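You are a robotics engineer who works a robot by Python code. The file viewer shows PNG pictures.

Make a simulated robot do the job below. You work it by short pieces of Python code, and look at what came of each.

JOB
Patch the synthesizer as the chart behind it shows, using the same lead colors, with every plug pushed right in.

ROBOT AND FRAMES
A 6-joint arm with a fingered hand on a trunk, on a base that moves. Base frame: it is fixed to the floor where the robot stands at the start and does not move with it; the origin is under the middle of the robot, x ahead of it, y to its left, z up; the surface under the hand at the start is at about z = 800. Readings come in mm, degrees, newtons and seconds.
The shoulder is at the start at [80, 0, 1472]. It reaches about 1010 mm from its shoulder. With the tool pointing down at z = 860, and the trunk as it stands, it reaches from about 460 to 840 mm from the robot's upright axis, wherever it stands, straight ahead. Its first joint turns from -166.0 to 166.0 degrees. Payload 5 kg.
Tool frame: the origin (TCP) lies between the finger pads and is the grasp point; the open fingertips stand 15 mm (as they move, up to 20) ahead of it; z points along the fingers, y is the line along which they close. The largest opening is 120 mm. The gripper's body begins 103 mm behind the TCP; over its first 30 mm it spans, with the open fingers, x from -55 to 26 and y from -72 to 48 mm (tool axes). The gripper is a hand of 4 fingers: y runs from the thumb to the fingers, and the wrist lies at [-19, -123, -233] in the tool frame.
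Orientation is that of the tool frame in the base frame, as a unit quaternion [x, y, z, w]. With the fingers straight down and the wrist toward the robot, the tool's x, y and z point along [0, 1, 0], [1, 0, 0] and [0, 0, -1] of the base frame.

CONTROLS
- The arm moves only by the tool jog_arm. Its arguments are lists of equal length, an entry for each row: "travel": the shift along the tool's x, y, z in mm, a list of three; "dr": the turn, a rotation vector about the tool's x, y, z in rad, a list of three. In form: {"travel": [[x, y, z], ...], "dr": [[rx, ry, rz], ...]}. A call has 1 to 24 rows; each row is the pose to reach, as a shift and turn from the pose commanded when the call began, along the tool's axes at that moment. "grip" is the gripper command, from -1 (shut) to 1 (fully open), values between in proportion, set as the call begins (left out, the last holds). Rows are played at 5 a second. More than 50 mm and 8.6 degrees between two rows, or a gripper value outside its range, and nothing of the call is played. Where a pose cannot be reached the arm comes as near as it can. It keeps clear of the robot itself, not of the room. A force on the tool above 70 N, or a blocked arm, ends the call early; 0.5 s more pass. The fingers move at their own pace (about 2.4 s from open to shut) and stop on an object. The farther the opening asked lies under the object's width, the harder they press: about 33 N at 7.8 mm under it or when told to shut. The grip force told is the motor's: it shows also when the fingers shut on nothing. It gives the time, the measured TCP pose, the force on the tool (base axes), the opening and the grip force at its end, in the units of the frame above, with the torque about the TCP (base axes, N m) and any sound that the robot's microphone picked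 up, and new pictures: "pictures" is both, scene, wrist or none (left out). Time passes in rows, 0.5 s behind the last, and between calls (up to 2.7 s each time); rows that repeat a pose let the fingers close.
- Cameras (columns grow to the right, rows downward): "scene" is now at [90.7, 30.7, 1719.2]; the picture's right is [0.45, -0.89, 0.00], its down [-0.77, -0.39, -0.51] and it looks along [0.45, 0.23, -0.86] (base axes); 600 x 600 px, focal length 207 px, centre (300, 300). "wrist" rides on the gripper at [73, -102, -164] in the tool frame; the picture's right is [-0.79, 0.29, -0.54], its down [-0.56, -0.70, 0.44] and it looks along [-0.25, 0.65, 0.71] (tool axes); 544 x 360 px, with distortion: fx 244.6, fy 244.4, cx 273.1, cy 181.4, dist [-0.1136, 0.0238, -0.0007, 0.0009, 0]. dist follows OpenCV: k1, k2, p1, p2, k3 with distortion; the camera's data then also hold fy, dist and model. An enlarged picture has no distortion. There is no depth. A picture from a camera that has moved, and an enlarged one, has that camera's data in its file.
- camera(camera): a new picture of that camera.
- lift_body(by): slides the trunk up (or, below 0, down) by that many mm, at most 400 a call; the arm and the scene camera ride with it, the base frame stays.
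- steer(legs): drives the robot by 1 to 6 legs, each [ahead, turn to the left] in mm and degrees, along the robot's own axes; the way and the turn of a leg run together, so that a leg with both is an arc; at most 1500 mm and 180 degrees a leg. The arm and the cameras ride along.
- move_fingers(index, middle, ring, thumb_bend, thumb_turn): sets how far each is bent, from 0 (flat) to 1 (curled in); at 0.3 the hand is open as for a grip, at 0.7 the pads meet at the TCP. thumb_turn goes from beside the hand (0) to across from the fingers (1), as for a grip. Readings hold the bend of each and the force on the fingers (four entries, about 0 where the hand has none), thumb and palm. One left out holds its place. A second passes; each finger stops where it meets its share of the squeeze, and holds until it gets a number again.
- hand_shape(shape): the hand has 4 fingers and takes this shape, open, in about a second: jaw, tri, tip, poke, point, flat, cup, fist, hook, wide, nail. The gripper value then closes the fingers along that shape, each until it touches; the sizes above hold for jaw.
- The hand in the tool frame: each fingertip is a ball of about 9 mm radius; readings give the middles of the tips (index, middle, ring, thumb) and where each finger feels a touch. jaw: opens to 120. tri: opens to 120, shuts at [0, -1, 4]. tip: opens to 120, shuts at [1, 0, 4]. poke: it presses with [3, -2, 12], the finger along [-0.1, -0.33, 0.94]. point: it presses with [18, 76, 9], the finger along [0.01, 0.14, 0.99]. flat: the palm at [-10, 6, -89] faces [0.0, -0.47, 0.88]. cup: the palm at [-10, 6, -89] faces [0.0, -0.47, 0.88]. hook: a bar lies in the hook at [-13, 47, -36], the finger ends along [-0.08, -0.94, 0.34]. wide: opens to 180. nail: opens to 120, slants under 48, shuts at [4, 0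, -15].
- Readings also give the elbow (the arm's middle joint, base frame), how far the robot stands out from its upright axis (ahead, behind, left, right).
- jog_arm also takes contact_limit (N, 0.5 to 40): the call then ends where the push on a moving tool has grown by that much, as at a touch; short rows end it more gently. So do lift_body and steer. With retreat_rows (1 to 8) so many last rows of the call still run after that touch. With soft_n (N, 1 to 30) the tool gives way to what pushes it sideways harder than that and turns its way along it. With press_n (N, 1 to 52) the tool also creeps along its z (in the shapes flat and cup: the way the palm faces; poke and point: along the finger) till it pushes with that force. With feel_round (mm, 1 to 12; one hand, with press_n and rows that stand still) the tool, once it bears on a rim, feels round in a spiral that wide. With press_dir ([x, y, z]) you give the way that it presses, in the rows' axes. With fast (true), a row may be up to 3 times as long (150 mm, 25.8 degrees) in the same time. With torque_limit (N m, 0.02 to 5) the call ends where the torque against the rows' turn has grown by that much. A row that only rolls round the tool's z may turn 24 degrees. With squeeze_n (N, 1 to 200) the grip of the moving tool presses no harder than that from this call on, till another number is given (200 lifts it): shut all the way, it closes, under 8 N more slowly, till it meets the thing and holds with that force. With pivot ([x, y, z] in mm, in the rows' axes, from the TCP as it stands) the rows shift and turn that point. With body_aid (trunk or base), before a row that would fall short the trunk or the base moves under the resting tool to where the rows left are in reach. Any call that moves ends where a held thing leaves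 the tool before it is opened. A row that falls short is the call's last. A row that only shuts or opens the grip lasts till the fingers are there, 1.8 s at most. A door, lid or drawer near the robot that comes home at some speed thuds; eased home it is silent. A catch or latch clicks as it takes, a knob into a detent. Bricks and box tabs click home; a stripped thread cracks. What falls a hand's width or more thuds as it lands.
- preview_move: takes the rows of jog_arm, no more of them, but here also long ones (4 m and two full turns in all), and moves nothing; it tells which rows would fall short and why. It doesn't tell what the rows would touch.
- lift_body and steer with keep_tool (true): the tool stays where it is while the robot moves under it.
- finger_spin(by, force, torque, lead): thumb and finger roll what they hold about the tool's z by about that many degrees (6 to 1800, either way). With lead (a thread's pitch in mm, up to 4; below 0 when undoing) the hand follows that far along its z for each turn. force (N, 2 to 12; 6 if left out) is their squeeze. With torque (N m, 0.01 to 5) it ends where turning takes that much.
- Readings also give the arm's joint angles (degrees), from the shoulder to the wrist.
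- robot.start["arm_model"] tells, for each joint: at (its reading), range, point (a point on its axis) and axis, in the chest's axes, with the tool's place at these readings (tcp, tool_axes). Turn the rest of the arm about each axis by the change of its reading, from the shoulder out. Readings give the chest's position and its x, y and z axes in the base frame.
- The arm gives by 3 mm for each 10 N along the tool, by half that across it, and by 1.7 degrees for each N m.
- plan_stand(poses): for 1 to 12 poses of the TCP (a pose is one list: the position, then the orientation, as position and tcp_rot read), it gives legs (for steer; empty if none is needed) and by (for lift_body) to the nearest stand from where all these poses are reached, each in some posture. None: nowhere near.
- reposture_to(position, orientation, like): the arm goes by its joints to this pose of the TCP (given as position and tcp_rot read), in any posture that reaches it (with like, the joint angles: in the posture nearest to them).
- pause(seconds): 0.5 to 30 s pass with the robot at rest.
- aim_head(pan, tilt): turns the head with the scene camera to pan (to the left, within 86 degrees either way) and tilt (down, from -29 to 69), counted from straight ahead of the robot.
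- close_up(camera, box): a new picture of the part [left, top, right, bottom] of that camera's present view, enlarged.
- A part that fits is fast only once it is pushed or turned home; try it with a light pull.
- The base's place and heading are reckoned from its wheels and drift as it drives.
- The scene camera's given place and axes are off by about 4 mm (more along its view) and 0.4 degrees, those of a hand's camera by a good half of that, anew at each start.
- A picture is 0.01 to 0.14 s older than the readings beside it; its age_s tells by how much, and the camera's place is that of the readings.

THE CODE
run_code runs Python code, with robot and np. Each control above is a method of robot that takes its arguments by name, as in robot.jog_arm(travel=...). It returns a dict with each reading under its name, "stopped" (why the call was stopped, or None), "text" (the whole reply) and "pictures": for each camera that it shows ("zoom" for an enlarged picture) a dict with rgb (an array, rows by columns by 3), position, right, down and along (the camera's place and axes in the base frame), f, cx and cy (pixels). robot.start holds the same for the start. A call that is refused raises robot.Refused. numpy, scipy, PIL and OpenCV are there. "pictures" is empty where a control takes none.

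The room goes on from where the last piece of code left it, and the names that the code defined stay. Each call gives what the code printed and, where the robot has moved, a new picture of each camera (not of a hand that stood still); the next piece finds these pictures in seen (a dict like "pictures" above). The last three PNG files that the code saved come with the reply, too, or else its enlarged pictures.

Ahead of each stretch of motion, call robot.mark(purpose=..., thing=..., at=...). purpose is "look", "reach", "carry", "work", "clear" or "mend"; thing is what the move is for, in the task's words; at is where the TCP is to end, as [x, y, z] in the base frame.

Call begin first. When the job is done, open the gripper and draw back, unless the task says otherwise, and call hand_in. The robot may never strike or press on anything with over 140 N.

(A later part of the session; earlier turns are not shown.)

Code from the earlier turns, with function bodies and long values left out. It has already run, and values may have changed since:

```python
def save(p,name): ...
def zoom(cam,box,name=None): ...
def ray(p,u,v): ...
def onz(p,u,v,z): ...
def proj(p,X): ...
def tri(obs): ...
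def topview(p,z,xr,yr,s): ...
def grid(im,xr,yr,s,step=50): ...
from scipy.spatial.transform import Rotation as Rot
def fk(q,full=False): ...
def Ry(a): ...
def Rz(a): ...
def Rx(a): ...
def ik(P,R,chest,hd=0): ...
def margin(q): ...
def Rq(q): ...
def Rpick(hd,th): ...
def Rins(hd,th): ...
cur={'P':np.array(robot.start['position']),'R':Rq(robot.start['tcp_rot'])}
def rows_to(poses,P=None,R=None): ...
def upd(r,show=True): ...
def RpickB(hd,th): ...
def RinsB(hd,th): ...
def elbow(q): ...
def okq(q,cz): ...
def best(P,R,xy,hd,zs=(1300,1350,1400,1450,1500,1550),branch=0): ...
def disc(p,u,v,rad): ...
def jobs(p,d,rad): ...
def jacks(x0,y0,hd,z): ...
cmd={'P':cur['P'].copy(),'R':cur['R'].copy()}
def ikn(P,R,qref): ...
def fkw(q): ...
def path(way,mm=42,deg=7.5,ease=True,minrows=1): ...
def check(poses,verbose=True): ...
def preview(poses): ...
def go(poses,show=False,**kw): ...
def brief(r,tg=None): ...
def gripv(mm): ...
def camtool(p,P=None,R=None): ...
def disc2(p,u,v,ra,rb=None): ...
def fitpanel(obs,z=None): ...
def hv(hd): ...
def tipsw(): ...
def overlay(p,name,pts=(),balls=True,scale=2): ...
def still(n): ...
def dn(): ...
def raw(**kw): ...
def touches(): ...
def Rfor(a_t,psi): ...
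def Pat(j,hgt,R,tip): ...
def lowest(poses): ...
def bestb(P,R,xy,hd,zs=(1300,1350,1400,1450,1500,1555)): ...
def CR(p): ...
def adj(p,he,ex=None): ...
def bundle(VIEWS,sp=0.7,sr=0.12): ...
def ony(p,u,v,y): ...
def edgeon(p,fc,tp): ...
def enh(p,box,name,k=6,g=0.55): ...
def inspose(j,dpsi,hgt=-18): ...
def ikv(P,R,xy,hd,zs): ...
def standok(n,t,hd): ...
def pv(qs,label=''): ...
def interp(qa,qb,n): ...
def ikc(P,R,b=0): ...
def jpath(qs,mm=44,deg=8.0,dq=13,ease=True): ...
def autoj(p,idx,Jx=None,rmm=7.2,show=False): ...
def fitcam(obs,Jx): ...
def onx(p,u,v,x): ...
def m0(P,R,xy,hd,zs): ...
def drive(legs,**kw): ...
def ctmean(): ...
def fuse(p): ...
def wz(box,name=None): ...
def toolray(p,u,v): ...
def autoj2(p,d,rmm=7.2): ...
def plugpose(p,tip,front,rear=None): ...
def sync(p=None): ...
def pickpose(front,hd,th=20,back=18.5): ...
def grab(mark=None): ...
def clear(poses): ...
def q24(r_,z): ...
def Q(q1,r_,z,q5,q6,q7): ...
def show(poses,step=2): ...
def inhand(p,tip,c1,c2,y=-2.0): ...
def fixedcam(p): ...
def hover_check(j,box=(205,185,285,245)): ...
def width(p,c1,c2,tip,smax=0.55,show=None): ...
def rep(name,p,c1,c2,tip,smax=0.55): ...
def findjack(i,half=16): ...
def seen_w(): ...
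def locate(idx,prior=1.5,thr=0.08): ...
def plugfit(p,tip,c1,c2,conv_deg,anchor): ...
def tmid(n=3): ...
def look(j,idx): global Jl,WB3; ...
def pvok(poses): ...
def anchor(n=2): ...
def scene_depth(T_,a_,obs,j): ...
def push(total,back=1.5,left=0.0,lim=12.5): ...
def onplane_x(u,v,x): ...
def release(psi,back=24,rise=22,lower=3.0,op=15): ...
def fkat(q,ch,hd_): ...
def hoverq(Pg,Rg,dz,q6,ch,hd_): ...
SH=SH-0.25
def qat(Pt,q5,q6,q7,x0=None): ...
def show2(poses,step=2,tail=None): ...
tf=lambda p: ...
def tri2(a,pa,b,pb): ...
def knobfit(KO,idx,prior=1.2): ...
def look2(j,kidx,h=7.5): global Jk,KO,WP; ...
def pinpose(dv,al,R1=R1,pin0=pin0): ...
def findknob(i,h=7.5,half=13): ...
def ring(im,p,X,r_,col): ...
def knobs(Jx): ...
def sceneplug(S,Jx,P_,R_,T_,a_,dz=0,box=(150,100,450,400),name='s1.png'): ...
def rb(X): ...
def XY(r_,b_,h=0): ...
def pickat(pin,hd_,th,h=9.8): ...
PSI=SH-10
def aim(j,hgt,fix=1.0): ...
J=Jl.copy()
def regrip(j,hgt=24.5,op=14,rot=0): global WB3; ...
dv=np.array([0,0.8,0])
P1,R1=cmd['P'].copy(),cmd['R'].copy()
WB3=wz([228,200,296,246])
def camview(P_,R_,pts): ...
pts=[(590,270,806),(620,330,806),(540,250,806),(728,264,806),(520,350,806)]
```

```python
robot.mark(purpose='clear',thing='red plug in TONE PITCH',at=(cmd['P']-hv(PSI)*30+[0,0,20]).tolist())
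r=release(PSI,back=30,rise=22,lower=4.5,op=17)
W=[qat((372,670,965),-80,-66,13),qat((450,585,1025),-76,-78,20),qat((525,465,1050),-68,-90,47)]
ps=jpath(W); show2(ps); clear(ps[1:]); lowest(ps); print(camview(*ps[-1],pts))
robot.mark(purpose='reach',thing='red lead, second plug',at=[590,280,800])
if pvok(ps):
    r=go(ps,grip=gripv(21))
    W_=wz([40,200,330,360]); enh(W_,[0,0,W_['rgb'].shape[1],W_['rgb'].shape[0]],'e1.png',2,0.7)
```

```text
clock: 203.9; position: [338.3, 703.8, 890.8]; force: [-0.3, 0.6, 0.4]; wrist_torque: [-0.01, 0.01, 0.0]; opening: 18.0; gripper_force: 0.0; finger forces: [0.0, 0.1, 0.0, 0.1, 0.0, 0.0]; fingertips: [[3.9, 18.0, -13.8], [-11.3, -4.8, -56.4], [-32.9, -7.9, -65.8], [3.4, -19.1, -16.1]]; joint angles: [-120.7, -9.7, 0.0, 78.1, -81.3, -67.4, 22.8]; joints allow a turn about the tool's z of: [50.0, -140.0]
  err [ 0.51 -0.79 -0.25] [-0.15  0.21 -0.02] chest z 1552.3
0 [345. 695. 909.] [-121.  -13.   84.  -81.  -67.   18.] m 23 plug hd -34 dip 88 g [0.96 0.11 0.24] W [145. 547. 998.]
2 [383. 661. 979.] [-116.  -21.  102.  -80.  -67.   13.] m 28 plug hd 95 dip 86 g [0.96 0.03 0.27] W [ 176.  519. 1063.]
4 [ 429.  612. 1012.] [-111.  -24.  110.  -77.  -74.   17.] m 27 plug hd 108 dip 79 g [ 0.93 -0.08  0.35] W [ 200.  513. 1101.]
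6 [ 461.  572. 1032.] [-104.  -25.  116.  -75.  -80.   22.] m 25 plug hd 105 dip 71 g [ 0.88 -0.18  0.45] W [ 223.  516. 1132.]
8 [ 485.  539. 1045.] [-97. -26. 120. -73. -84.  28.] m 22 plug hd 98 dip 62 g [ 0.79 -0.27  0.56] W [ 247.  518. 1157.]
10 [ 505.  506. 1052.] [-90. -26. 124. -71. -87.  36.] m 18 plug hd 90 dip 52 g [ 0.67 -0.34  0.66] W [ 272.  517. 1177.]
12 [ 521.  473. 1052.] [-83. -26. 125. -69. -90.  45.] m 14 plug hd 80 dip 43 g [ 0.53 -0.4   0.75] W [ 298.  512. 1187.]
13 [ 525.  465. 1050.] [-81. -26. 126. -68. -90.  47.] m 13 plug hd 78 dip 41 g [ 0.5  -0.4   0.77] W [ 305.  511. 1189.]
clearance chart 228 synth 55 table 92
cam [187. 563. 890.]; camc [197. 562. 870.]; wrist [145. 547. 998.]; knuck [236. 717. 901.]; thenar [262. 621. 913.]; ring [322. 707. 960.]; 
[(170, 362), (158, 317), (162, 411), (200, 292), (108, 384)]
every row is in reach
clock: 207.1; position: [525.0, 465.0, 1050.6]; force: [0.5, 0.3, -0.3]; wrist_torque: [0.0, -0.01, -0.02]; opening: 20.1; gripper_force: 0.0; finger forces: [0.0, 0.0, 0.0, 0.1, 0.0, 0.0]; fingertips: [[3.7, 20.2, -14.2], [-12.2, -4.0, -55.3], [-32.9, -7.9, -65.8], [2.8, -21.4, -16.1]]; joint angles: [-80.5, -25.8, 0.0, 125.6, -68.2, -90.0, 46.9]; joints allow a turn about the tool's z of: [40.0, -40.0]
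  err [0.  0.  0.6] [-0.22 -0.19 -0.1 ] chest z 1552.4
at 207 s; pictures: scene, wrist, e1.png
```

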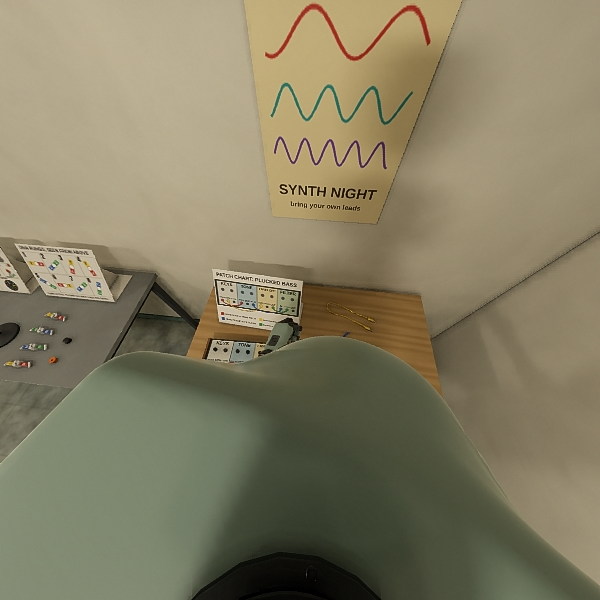

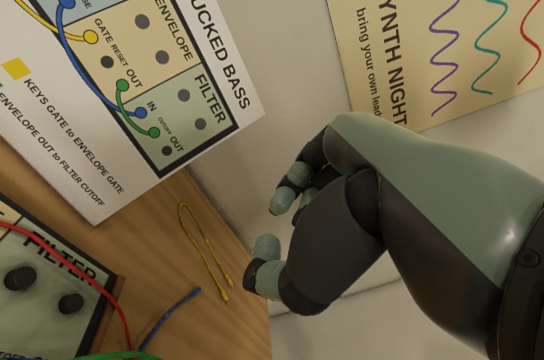

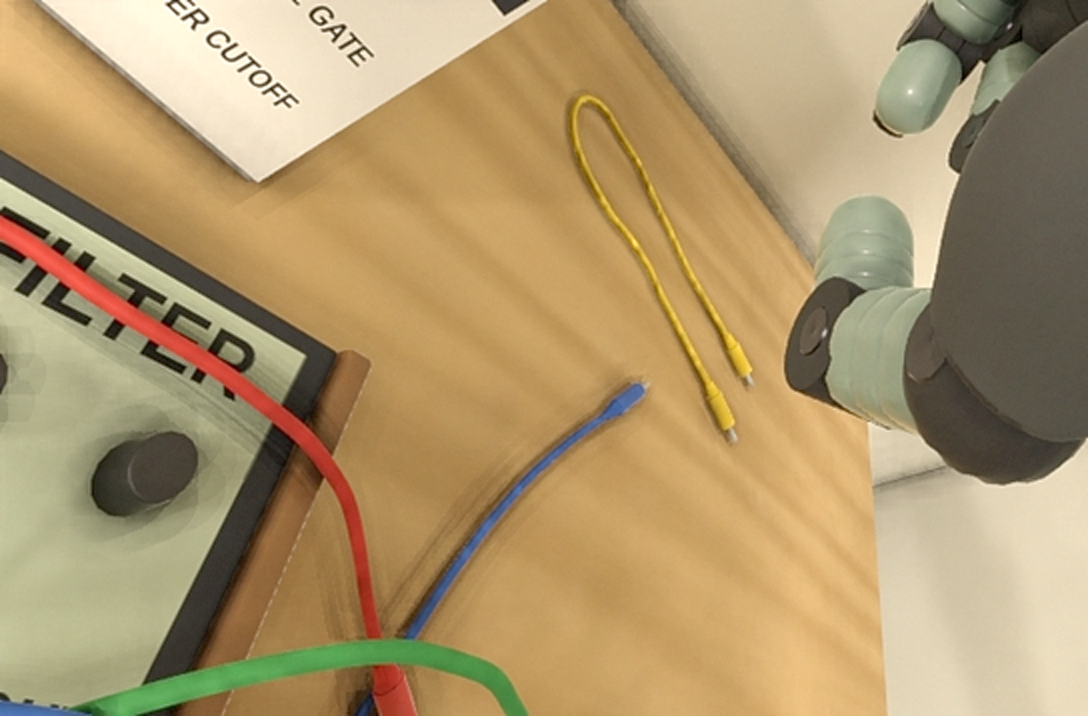

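```python
print('cam',W_['position'])
for nm,p,z in (('relief end',(385,668),812),('body',(393,690),812),('body2',(400,715),811),('red cord',(365,570),815),('blue0',(360,712),803),('blue1',(415,632),803),('blue2',(480,535),803),('blue3',(560,452),803),('blue rear',(600,418),805)):
    print(nm,onz(W_,p[0]/2,p[1]/2,z))
W2_=wz([90,315,180,360]); enh(W2_,[0,0,W2_['rgb'].shape[1],W2_['rgb'].shape[0]],'e1.png',2,0.7)
```

```text
cam [ 355.42  566.81 1099.09]
relief end [533.97 339.66 812.  ]
body [531.13 331.87 812.  ]
body2 [528.08 323.03 811.  ]
red cord [548.17 370.84 815.  ]
blue0 [525.45 333.06 803.  ]
blue1 [554.47 328.01 803.  ]
blue2 [598.13 321.15 803.  ]
blue3 [658.06 298.88 803.  ]
blue rear [691.36 284.1  805.  ]
at 207 s; pictures: e1.png
```

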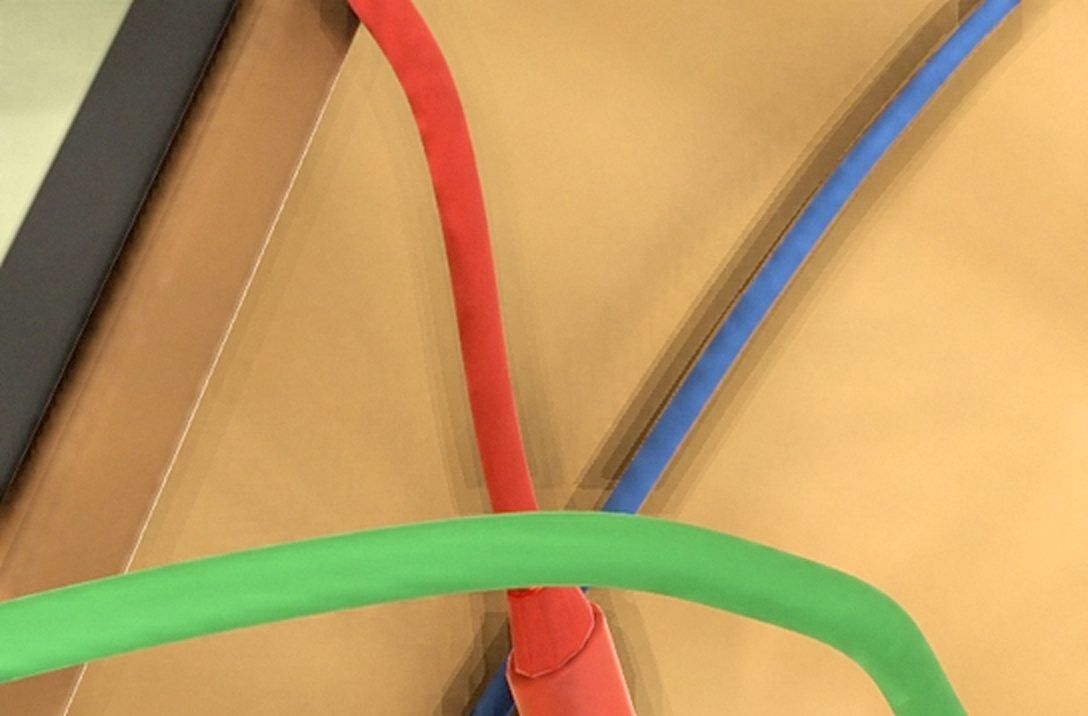

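```python
F0=np.array([523,308,805.8]); h0=-109
Pg,Rg=pickpose(F0,h0,20,back=15); print([(np.round(q[[0,1,3,4,5,6]]).astype(int).tolist(),round(okq(q,1552))) for q in ik(Pg,Rg,cur['chest'],cur['hd'])])
qg=ik(Pg,Rg,cur['chest'],cur['hd'])[0]
for dz in (60,100,130):
    q=hoverq(Pg,Rg,dz,-111,cur['chest'],cur['hd']); P_,R_=fkw(q); print(dz,np.round(q),round(okq(q,1552)),np.round(-R_[2],2),camview(P_,R_,[F0,(475,370,880),(531,332,810),(480,340,803)]))
qpre=hoverq(Pg,Rg,105,-111,cur['chest'],cur['hd'])
W=[qat((560,420,1040),-52,-97,-10),qat((560,350,975),-30,-106,-80),qpre]
ps=jpath(W); show2(ps); clear(ps); lowest(ps); print(len(ps)); pvok(ps)
```

```text
[([-12, 11, 59, 1, -111, -147], 4), ([-12, 11, 59, -179, 111, 33], -15)]
60 [ -12.   -6.    0.   97.    1. -111. -147.] 4 [-0.17  0.32  0.93] [(245, 232), (338, 174), (269, 242), (277, 195)]
100 [ -12.  -11.    0.  109.    1. -111. -147.] 4 [-0.1   0.43  0.9 ] [(239, 225), (320, 183), (259, 234), (269, 192)]
130 [ -12.  -14.    0.  117.    1. -111. -147.] 4 [-0.06  0.49  0.87] [(235, 216), (308, 183), (254, 225), (263, 187)]
0 [ 529.  462. 1050.] [-78. -25. 126. -67. -91.  42.] m 13 plug hd 78 dip 44 g [ 0.55 -0.36  0.76] W [ 314.  518. 1193.]
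2 [ 544.  450. 1048.] [-71. -19. 125. -61. -93.  21.] m 11 plug hd 88 dip 58 g [ 0.7  -0.14  0.7 ] W [ 354.  538. 1209.]
4 [ 556.  434. 1044.] [-64. -15. 123. -56. -95.   2.] m 12 plug hd 116 dip 67 g [0.77 0.11 0.62] W [ 391.  546. 1218.]
6 [ 561.  414. 1037.] [-58. -13. 122. -51. -98. -15.] m 12 plug hd 155 dip 66 g [0.77 0.35 0.54] W [ 421.  544. 1220.]
8 [ 562.  397. 1025.] [ -54.  -12.  120.  -46. -100.  -31.] m 13 plug hd -179 dip 56 g [0.69 0.57 0.45] W [ 445.  540. 1214.]
10 [ 562.  382. 1011.] [ -50.  -10.  117.  -42. -102.  -46.] m 13 plug hd -166 dip 43 g [0.54 0.75 0.39] W [ 467.  535. 1204.]
12 [562. 368. 995.] [ -47.   -9.  114.  -37. -104.  -60.] m 11 plug hd -157 dip 30 g [0.34 0.87 0.36] W [ 487.  526. 1193.]
14 [560. 354. 979.] [ -42.   -9.  112.  -32. -106.  -76.] m 9 plug hd -150 dip 18 g [0.12 0.91 0.39] W [ 506.  510. 1184.]
16 [558. 339. 962.] [ -36.   -9.  112.  -25. -107.  -92.] m 8 plug hd -142 dip 8 g [-0.07  0.88  0.48] W [ 524.  485. 1180.]
18 [553. 327. 943.] [ -30.   -9.  111.  -18. -109. -109.] m 6 plug hd -133 dip 3 g [-0.2   0.77  0.61] W [ 540.  452. 1175.]
20 [543. 320. 922.] [ -22.  -10.  111.  -10. -110. -126.] m 5 plug hd -123 dip 3 g [-0.22  0.62  0.75] W [ 550.  412. 1170.]
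22 [530. 319. 904.] [ -14.  -11.  111.   -1. -111. -143.] m 4 plug hd -115 dip 9 g [-0.13  0.47  0.87] W [ 553.  369. 1163.]
23 [527. 321. 900.] [ -12.  -12.  111.    1. -111. -147.] m 4 plug hd -113 dip 11 g [-0.09  0.44  0.89] W [ 552.  357. 1161.]
clearance chart 145 synth 64 table 92
cam [ 359.  569. 1098.]; camc [ 384.  570. 1077.]; wrist [ 552.  357. 1161.]; knuck [445. 334. 975.]; thenar [ 533.  300. 1010.]; ring [525. 374. 921.]; 
24
every row is in reach
at 207 s; pictures: scene, wrist
```

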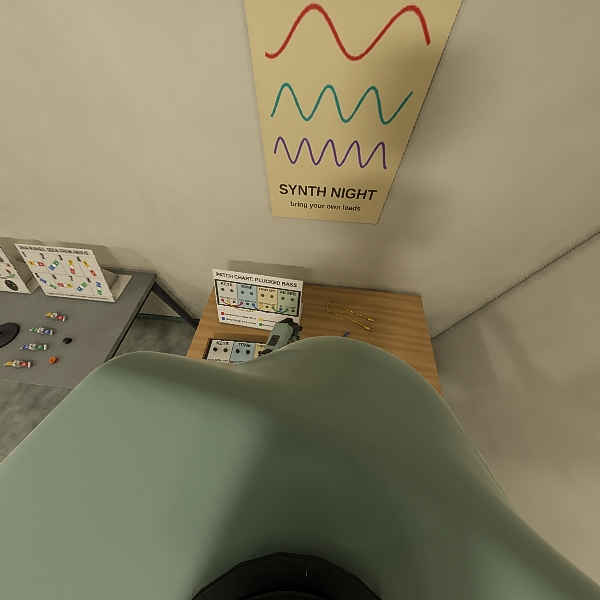

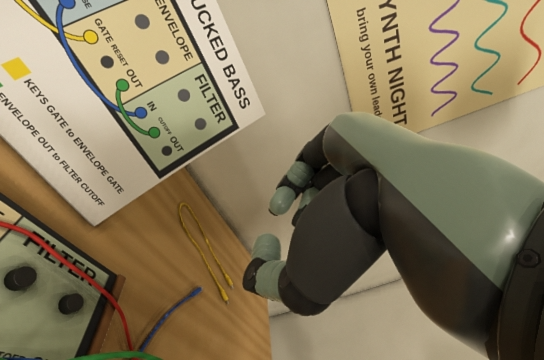

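```python
qpre=hoverq(Pg+[16,18,0],Rg,115,-111,cur['chest'],cur['hd']); print(camview(*fkw(qpre),[F0,(531,332,810),(480,340,803)]))
W=[qat((565,425,1042),-52,-97,-10),qat((572,365,985),-30,-106,-80),qpre]
ps=jpath(W); clear(ps); print(len(ps))
robot.mark(purpose='reach',thing='red lead, second plug',at=Pg.tolist())
if pvok(ps) and len(ps)<=24:
    r=go(ps)
    WZ=wz([190,170,300,245]); enh(WZ,[0,0,544,358],'e1.png',2,0.7)
    W3_=wz([150,90,400,260]); enh(W3_,[0,0,544,358],'e2.png',2,0.7)
```

```text
[(223, 205), (242, 214), (253, 175)]
clearance chart 143 synth 65 table 102
24
every row is in reach
clock: 212.3; position: [542.4, 338.6, 911.4]; force: [-0.1, -0.9, -0.6]; wrist_torque: [-0.01, -0.01, 0.02]; opening: 20.1; gripper_force: 0.0; finger forces: [0.1, 0.1, 0.0, 0.0, 0.0, 0.0]; fingertips: [[3.7, 20.2, -14.2], [-12.2, -4.0, -55.3], [-32.9, -7.9, -65.8], [2.8, -21.4, -16.1]]; joint angles: [-14.3, -10.1, 0.0, 111.4, 3.0, -111.2, -144.8]; joints allow a turn about the tool's z of: [40.0, -10.0]
  err [-0.11 -0.04  1.08] [ 0.09 -0.2   0.15] chest z 1552.4
at 212 s; pictures: scene, wrist, e1.png, e2.png
```

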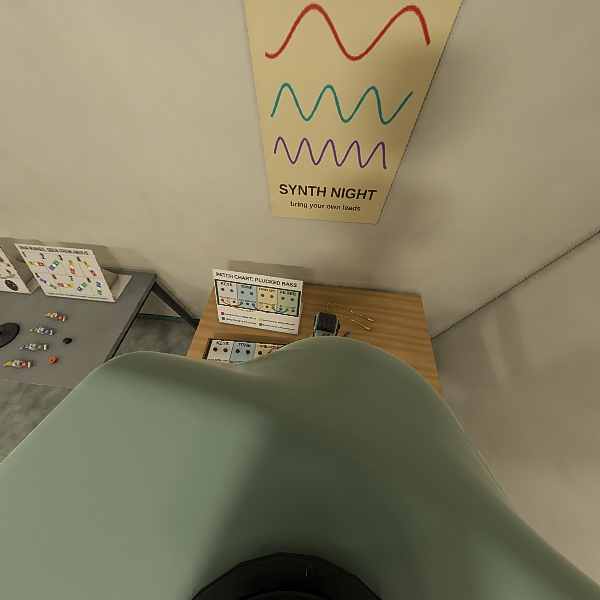

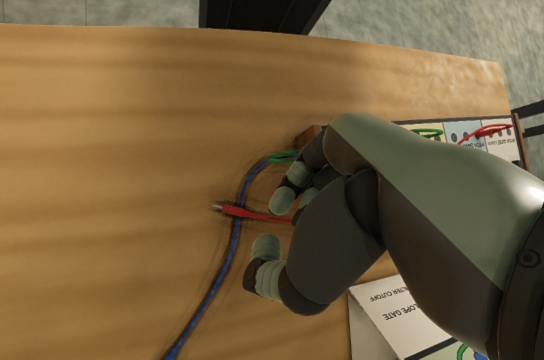

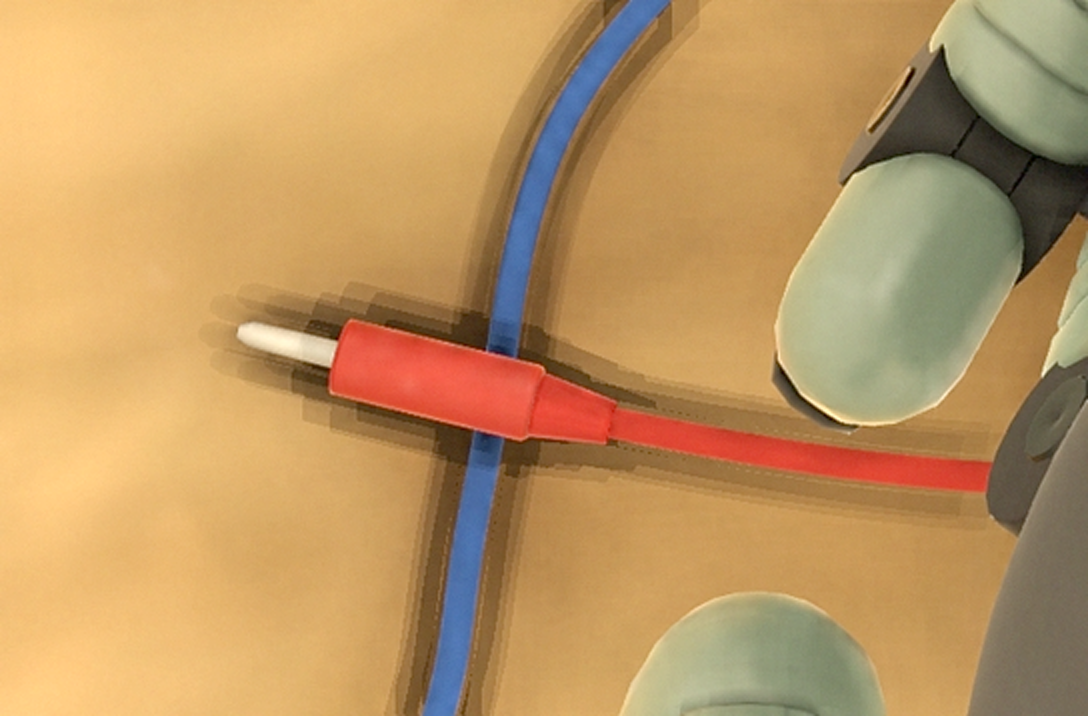

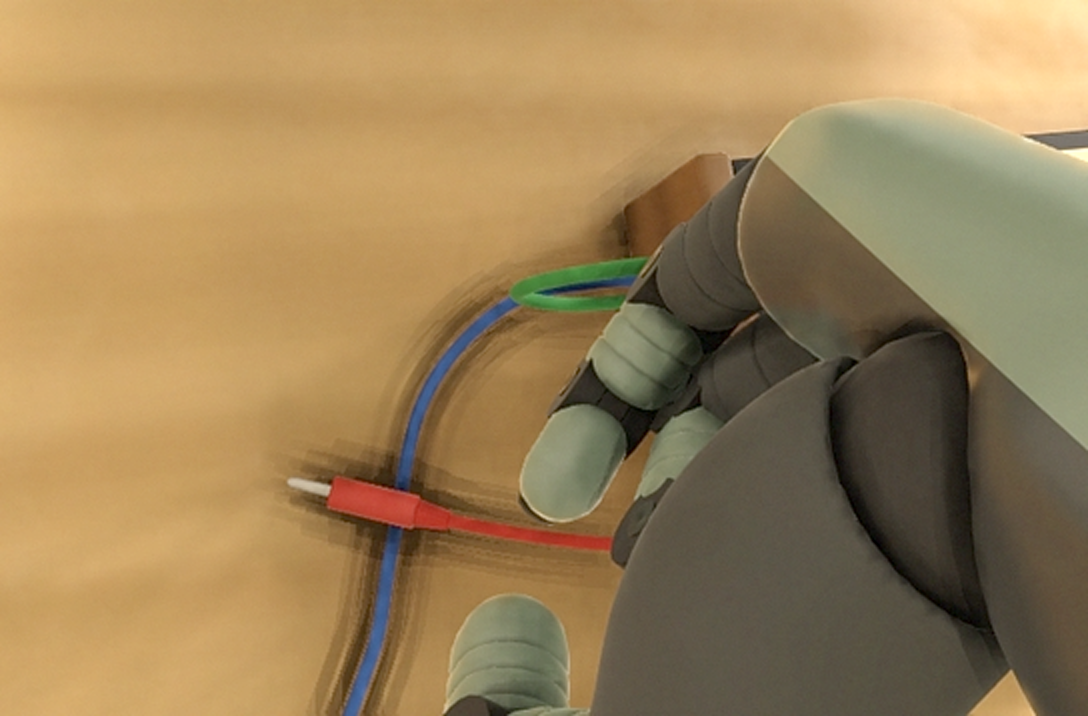

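```python
WH=wz([208,195,250,222]); enh(WH,[0,0,544,358],'e1.png',2,0.7)
print('rear',tri2(WZ,(533/2,403/2),W2_,(556/2,638/2)))
for z in (805.8,808,810): print(z,onz(WZ,238/2,331/2,z),onz(WZ,339/2,357/2,z),onz(WZ,533/2,403/2,z))
for p in ((440,700),(482,450),(503,330),(545,160),(650,10)): print('blue',onz(WZ,p[0]/2,p[1]/2,803))
o,d=ray(WZ,339/2,357/2); print(o,d,'along plug',np.degrees(np.arcsin(d@hv(-109))))
```

```text
rear (array([529.62, 335.87, 813.37]), np.float64(3.39195362989074))
805.8 [523.93 297.59 805.8 ] [525.51 310.6  805.8 ] [528.15 336.4  805.8 ]
808 [523.97 297.46 808.  ] [525.54 310.37 808.  ] [528.16 335.98 808.  ]
810 [524.01 297.34 810.  ] [525.57 310.16 810.  ] [528.17 335.59 810.  ]
blue [567.34 330.39 803.  ]
blue [535.05 331.1  803.  ]
blue [519.14 331.56 803.  ]
blue [495.9  333.86 803.  ]
blue [473.18 345.28 803.  ]
[ 529.67  279.12 1105.47] [-0.01  0.1  -0.99] along plug -5.409412706869088
at 212 s; pictures: e1.png
```

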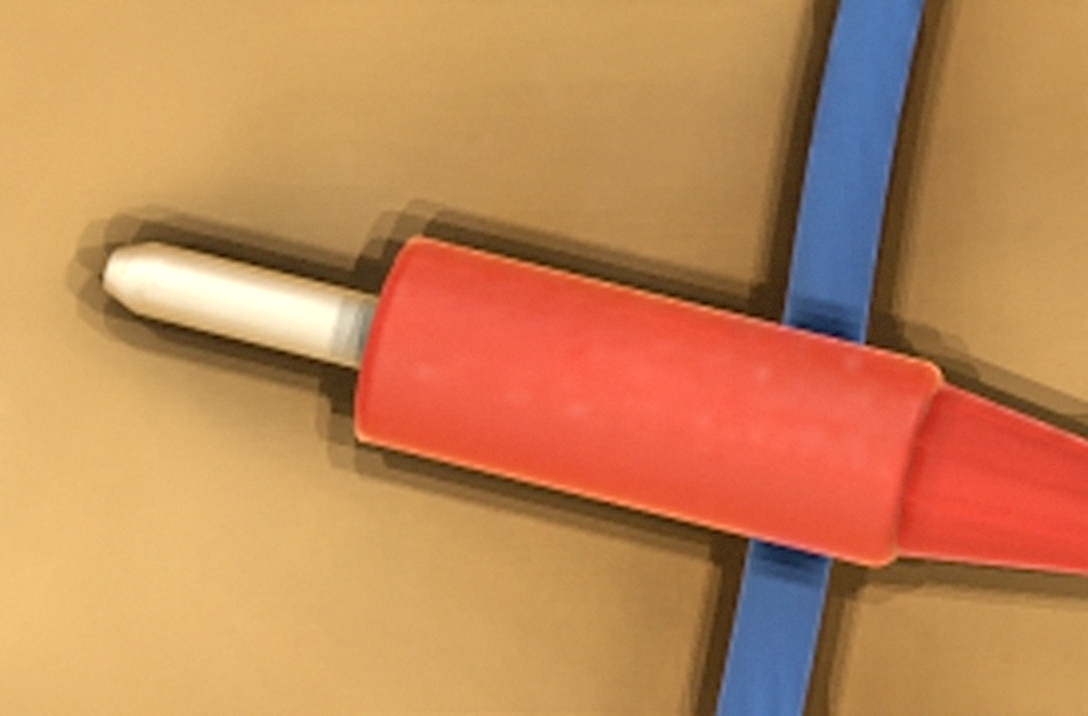

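```python
F_=onz(WZ,339/2,357/2,805.7); B_=onz(WZ,533/2,403/2,811); T_=onz(WZ,238/2,331/2,803); h_=np.degrees(np.arctan2(*(T_-B_)[[1,0]])); print(F_,h_)
for th in (10,14,18):
    Pg,Rg=pickpose(F_,h_,th,back=13); print(th,ikn(Pg,Rg,cur['q']),ikn(Pg+[0,0,14],Rg,cur['q']))
Pg,Rg=pickpose(F_,h_,13,back=13); Pg=Pg+[0,0,0.4]
q1_=hoverq(Pg+[3,3,0],Rg,45,-112,cur['chest'],cur['hd']); q2_=hoverq(Pg,Rg,14,-112.5,cur['chest'],cur['hd'])
ps=jpath([q1_,q2_],mm=22,deg=5); check(ps); pvok(ps); print(np.degrees(Rot.from_matrix(ps[-1][1]@Rg.T).as_rotvec()))
```

```text
[525.51 310.61 805.7 ] -96.52246702602146
10 [ -11.93    6.79    0.     67.08    0.55 -112.   -162.81] [ -11.93    5.95    0.     70.66    0.56 -114.74 -162.78]
14 [ -13.93    7.71    0.     65.04   -1.37 -111.92 -159.56] [ -13.93    6.8     0.     68.75   -1.39 -114.72 -159.63]
18 [ -15.83    8.79    0.     62.57   -3.22 -111.8  -156.33] [ -15.83    7.8     0.     66.43   -3.29 -114.67 -156.5 ]
[541. 337. 902.] [ -14.  -10.  109.    2. -111. -147.] m 4 dq 2
[539. 334. 887.] [ -14.   -9.  105.    1. -111. -151.] m 4 dq 4
[536. 331. 871.] [ -14.   -7.  101.    0. -112. -155.] m 3 dq 4
[533. 328. 853.] [ -14.   -5.   96.   -0. -112. -159.] m 3 dq 5
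[527. 326. 833.] [ -14.   -3.   89.   -1. -112. -160.] m 3 dq 7
[525. 324. 816.] [ -14.    1.   80.   -1. -112. -160.] m 3 dq 8
[526. 324. 810.] [ -13.    3.   76.   -1. -112. -160.] m 3 dq 4
every row is in reach
[ 0.79 -5.14 -0.03]
at 212 s; pictures: scene, wrist
```

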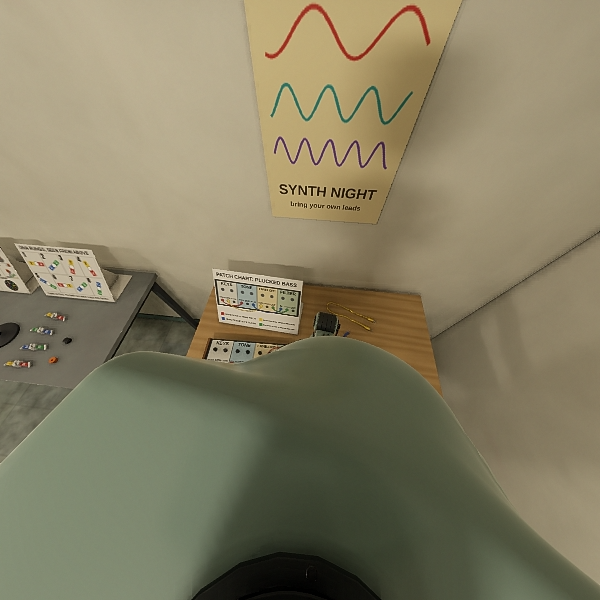

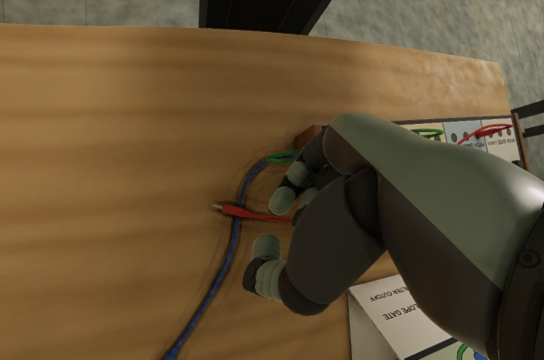

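```python
print('green apex at 850/880:',onz(W3_,256,146,850),onz(W3_,256,146,880))
r=go(ps+[ps[-1]])
WZ=wz([215,195,305,255]); enh(WZ,[0,0,544,358],'e1.png',2,0.7)
```

```text
green apex at 850/880: [465.63 345.91 850.  ] [473.15 338.07 880.  ]
clock: 214.3; position: [526.7, 324.8, 809.3]; force: [-1.0, -0.2, 1.2]; wrist_torque: [-0.01, 0.02, 0.0]; opening: 20.1; gripper_force: 0.1; finger forces: [0.1, 0.1, 0.0, 0.0, 0.0, 0.1]; fingertips: [[3.7, 20.2, -14.2], [-12.2, -4.0, -55.3], [-32.7, -9.1, -65.0], [2.8, -21.4, -16.1]]; joint angles: [-13.5, 2.8, 0.0, 76.3, -0.8, -112.6, -160.2]; joints allow a turn about the tool's z of: [90.0, -10.0]
  err [ 0.51  1.19 -0.3 ] [-0.05 -0.15 -0.13] chest z 1552.4
at 214 s; pictures: scene, wrist, e1.png
```

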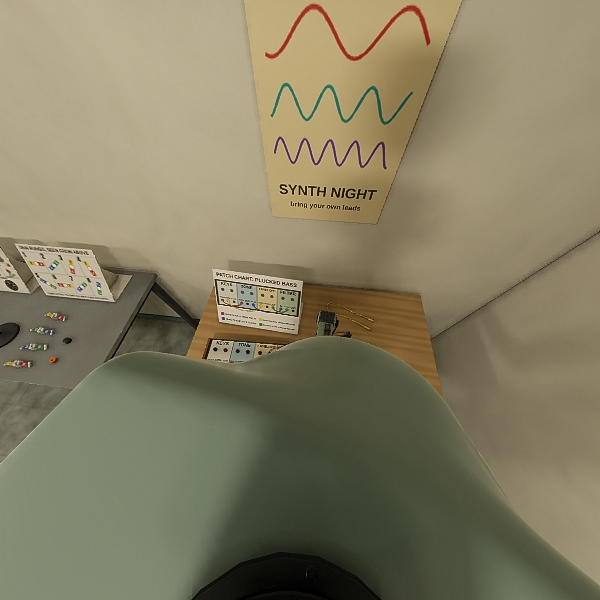

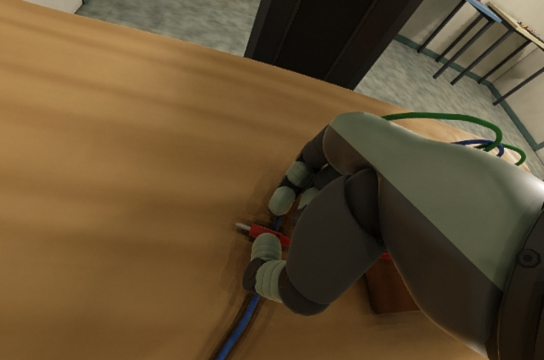

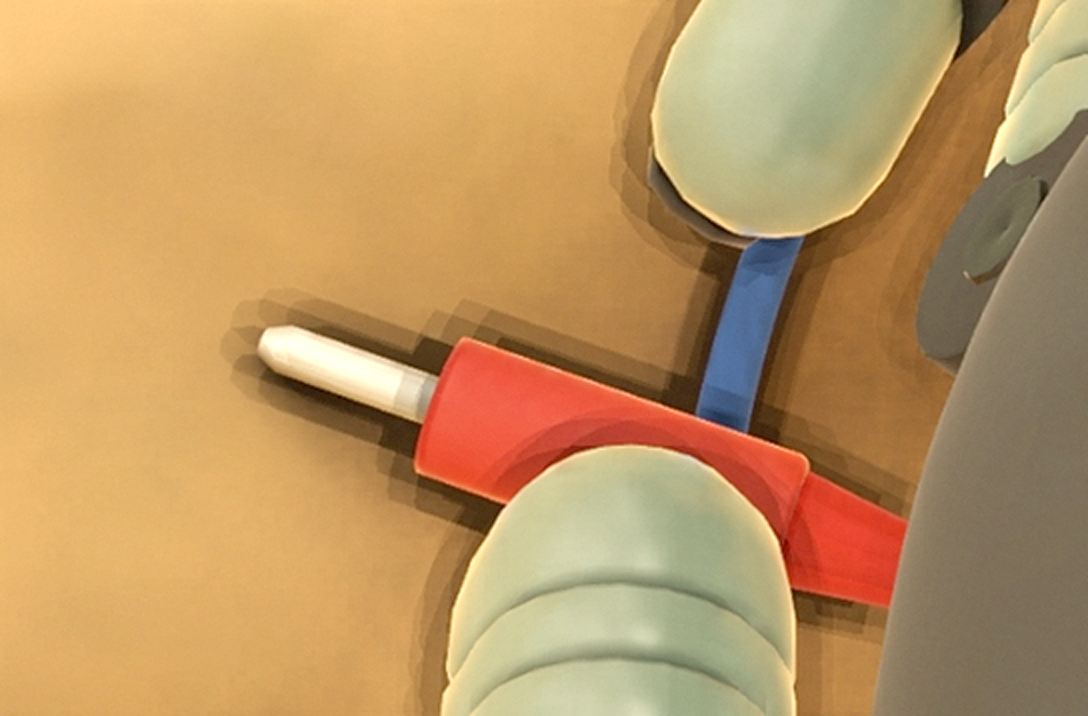

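```python
F2=onz(WZ,441/2,404/2,805.7); B2=onz(WZ,790/2,524/2,811); T2=onz(WZ,259/2,345/2,803); h2=np.degrees(np.arctan2(*(T2-B2)[[1,0]])); print(F2,h2,np.linalg.norm(B2-F2))
bl=[onz(WZ,u/2,v/2,803) for u,v in ((772,250),(724,420))]; print(bl,[(F2-b)@hv(h2) for b in bl])
Pg,Rg=pickpose(F2,h2,13,back=12.5); Pg=Pg+[0,0,0.4]
off=WZ['TP']-cmd['P']; print(off); Pt=Pg-off*0.7
Rm_=Rot.from_matrix([cmd['R'],Rg]).mean().as_matrix()
ps=[((cmd['P']+Pt)/2+[0,0,1],Rm_),(Pt+[0,0,3],Rg),(Pt,Rg)]; check(ps)
r=go(ps,contact_limit=2.5)
WZ=wz([215,195,305,255]); enh(WZ,[0,0,544,358],'e1.png',2,0.7); print(WZ['TP']-Pg,tipsw())
```

```text
[526.86 311.09 805.7 ] -93.66151890433954 25.713097858487092
[array([504.9 , 332.76, 803.  ]), array([519.41, 332.1 , 803.  ])] [np.float64(20.220287567292484), np.float64(20.48959569289506)]
[ 0.61  1.71 -0.19]
[526. 323. 804.] [ -14.    5.   72.   -2. -113. -161.] m 2 dq 5
[526. 322. 799.] [ -14.    7.   67.   -2. -113. -163.] m 2 dq 5
[526. 322. 796.] [ -14.    7.   66.   -2. -112. -163.] m 3 dq 1
clock: 215.3; position: [525.9, 322.5, 796.5]; force: [0.3, -0.1, -0.4]; wrist_torque: [0.01, -0.03, -0.01]; opening: 20.1; gripper_force: 0.0; finger forces: [0.0, 0.0, 0.1, 0.0, 0.0, 0.1]; fingertips: [[3.7, 20.2, -14.2], [-12.2, -4.0, -55.3], [-32.7, -8.4, -66.4], [2.8, -21.4, -16.1]]; joint angles: [-14.4, 7.0, 0.0, 66.6, -2.3, -112.2, -162.4]; joints allow a turn about the tool's z of: [110.0, -10.0]
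  err [-0.53  0.09  0.77] [-0.   -0.25  0.02] chest z 1551.7
[ 0.36 -0.35  0.44] [array([505.65, 323.37, 811.08]), array([531.21, 346.53, 847.66]), array([537.  , 368.67, 853.89]), array([547.24, 322.03, 812.91])]
at 215 s; pictures: scene, wrist, e1.png
```

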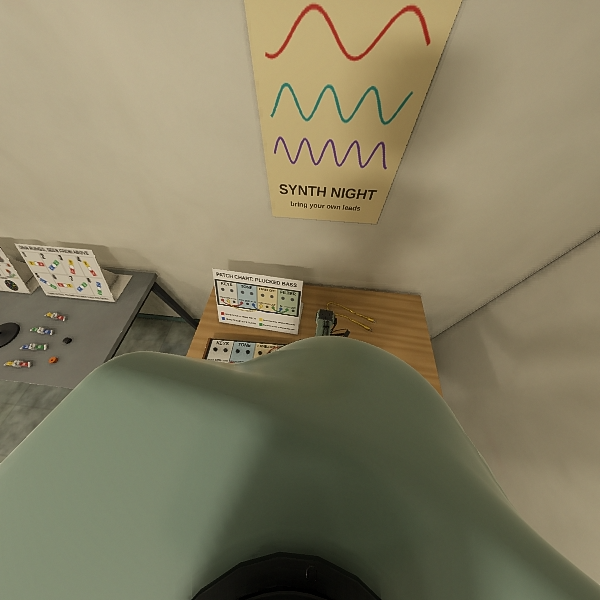

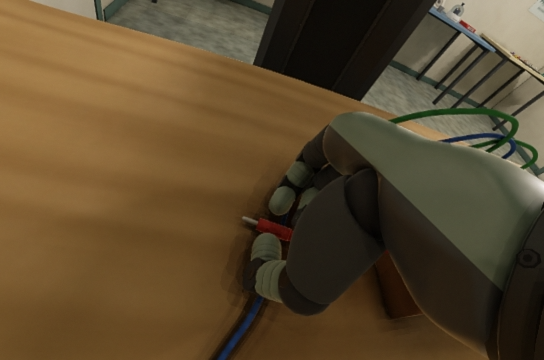

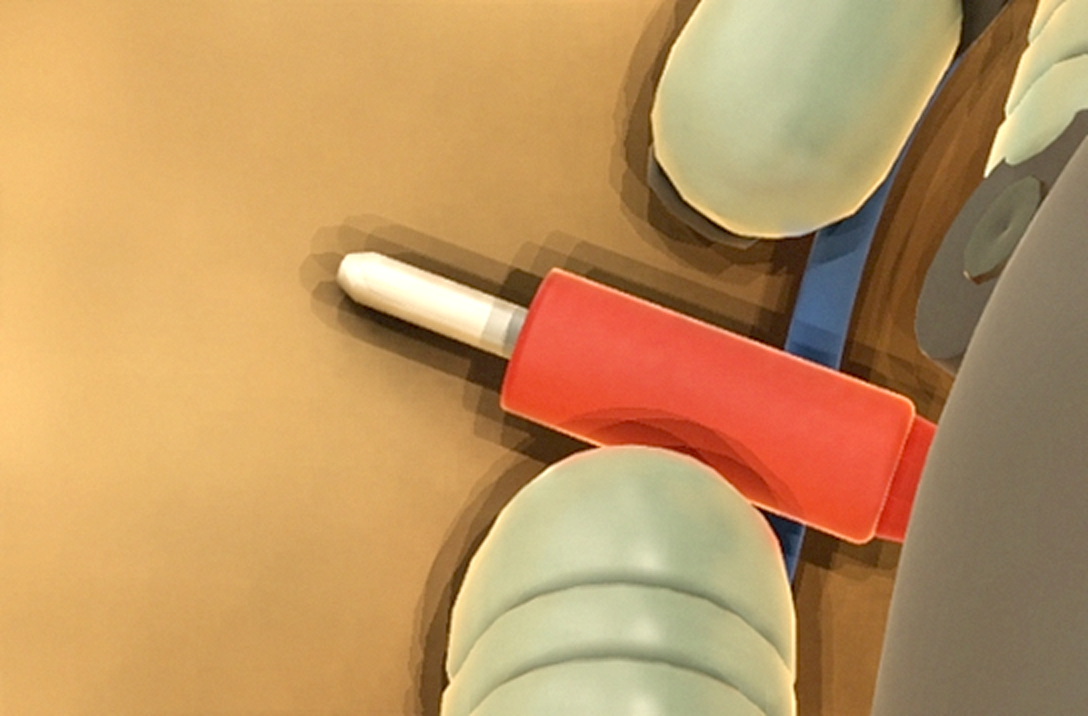

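```python
P1,R1=cmd['P'].copy(),cmd['R'].copy()
r=go([(P1-[0,0,1.6],R1)]*6,grip=-1,squeeze_n=8)
WB3=wz([228,200,296,246]); enh(WB3,[0,0,544,358],'e1.png',2,0.7)
```

```text
clock: 217.0; position: [527.3, 323.0, 794.9]; force: [-1.1, 0.8, 0.1]; mean force: [0.04, -0.11, 0.48]; wrist_torque: [0.02, 0.01, 0.01]; opening: 3.5; gripper_force: 8.4; finger forces: [7.2, 0.1, 0.1, 0.0, 7.2, 0.1]; fingertips: [[5.3, 8.4, -14.9], [-10.6, -4.4, -62.4], [-32.9, -8.1, -70.6], [3.1, -13.9, -17.2]]; touch: [[4.6, 3.0, -14.0], -, -, [2.1, -7.4, -14.8]]; joint angles: [-14.3, 7.2, 0.0, 66.0, -2.2, -111.7, -162.3]; joints allow a turn about the tool's z of: [110.0, -10.0]
  err [0.87 0.59 0.77] [-0.   -0.25  0.02] chest z 1551.7
at 217 s; pictures: scene, wrist, e1.png
```

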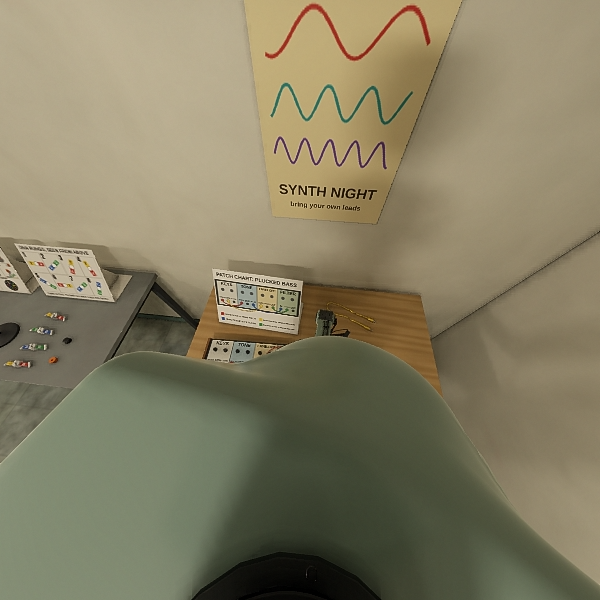

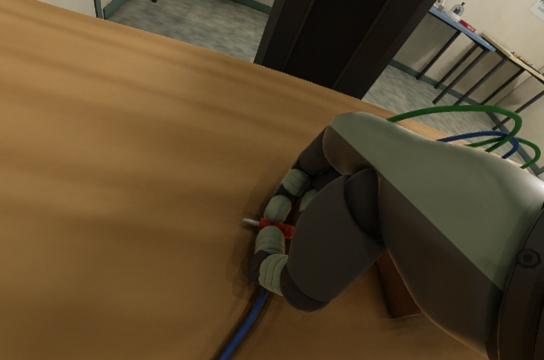

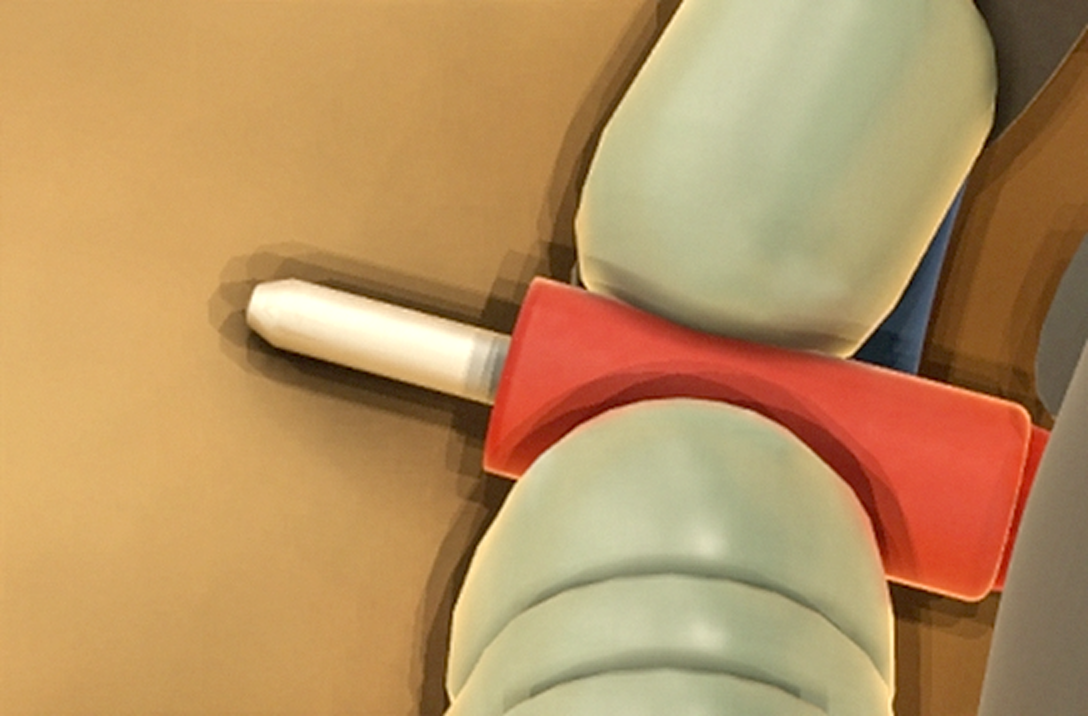

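```python
T_,a_=plugfit(WB3,(250/2,308/2),(535/2,278/2),(485/2,468/2),2,anchor(1))
a_t=np.array([0.935,-0.03,0.35]); a_t/=np.linalg.norm(a_t); tip_t=np.array([3.4,-2.2,-13.3])+25*a_t
PSI=SH-10; Ri=Rfor(a_t,PSI); los=hv(PSI+33); lft=hv(PSI+123)
qh=ik(Pat(0,20,Ri,tip_t),Ri,cur['chest'],cur['hd'])[0]; print(qh)
W=[qat((529,326,832),-3,-112,-161),qat((548,345,920),-8,-111,-145),qat((562,392,1000),-25,-107,-100),qat((548,495,1030),-48,-98,-45),qat((492,635,1018),-68,-82,0),qat((412,762,968),-78,-68,15),qh]
P1,R1=cmd['P'].copy(),cmd['R'].copy()
lift=[(P1+[0,0,1],R1),(P1+[0,0,6],R1)]
cmd['P']=P1+[0,0,6]; ps=lift+jpath(W,mm=47,deg=8.4,dq=15); cmd['P']=P1
show2(ps); clear(ps[6:]); print(len(ps)); pvok(ps); print([int(np.linalg.norm(p-J[3]-[0,0,36])) for p,_ in ps])
```

```text
touch mid [  3.35  -2.2  -14.4 ] spacing 10.4 out 0.0
a [ 0.89 -0.1   0.44] theta 26.2 tip [25.68 -4.19 -3.74] front [13.68 -2.88 -9.64] tip len 13.4 pinch behind front 11.4 miss 0.5
[-112.89    1.85    0.     68.25  -84.02  -58.42   28.4 ]
0 [526. 322. 795.] [ -14.    7.   66.   -2. -112. -162.] m 3 plug hd -92 dip 8 g [-0.22 -0.    0.97] W [ 654.  386. 1018.]
2 [524. 323. 807.] [ -15.    3.   75.   -2. -113. -162.] m 2 plug hd -91 dip 8 g [-0.21  0.07  0.97] W [ 636.  384. 1038.]
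4 [537. 332. 864.] [ -18.   -6.   98.   -4. -112. -157.] m 3 plug hd -90 dip 7 g [-0.2   0.34  0.92] W [ 581.  397. 1117.]
6 [551. 348. 927.] [ -26.  -10.  113.   -9. -111. -142.] m 4 plug hd -95 dip 4 g [-0.21  0.57  0.8 ] W [ 541.  429. 1178.]
8 [562. 366. 966.] [ -34.  -11.  118.  -15. -109. -125.] m 6 plug hd -105 dip 3 g [-0.17  0.73  0.66] W [ 516.  466. 1206.]
10 [563. 385. 994.] [ -43.  -11.  120.  -23. -108. -106.] m 7 plug hd -115 dip 6 g [-0.05  0.85  0.53] W [ 489.  500. 1220.]
12 [ 560.  410. 1010.] [ -52.  -11.  120.  -30. -105.  -87.] m 10 plug hd -124 dip 14 g [0.13 0.9  0.41] W [ 459.  535. 1220.]
14 [ 557.  445. 1022.] [ -60.  -10.  118.  -38. -102.  -68.] m 13 plug hd -129 dip 26 g [0.36 0.87 0.34] W [ 427.  569. 1215.]
16 [ 550.  486. 1029.] [-69.  -9. 116. -46. -99. -49.] m 16 plug hd -131 dip 40 g [0.59 0.74 0.32] W [ 389.  598. 1205.]
18 [ 537.  532. 1031.] [-78.  -9. 113. -54. -94. -30.] m 17 plug hd -131 dip 56 g [0.78 0.53 0.33] W [ 343.  617. 1189.]
20 [ 517.  587. 1027.] [-88. -10. 109. -62. -88. -12.] m 18 plug hd -129 dip 72 g [0.89 0.28 0.36] W [ 294.  628. 1163.]
22 [ 482.  655. 1013.] [-97.  -9. 102. -70. -80.   3.] m 19 plug hd -120 dip 84 g [0.93 0.07 0.36] W [ 242.  633. 1123.]
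24 [438. 731. 986.] [-104.   -5.   91.  -76.  -72.   11.] m 18 plug hd -59 dip 88 g [0.95 0.   0.32] W [ 203.  654. 1080.]
26 [382. 788. 944.] [-109.   -1.   78.  -81.  -64.   20.] m 16 plug hd -4 dip 88 g [ 0.95 -0.03  0.32] W [ 167.  663. 1033.]
28 [337. 811. 898.] [-113.    2.   68.  -84.  -58.   28.] m 14 plug hd -3 dip 90 g [ 0.94 -0.03  0.35] W [144. 658. 994.]
clearance chart 171 synth 9 table 53
29
every row is in reach
[432, 430, 428, 423, 418, 413, 410, 408, 406, 402, 397, 389, 380, 369, 356, 342, 326, 308, 289, 267, 243, 215, 183, 153, 128, 110, 99, 101, 105]
at 217 s; pictures: scene, wrist
```

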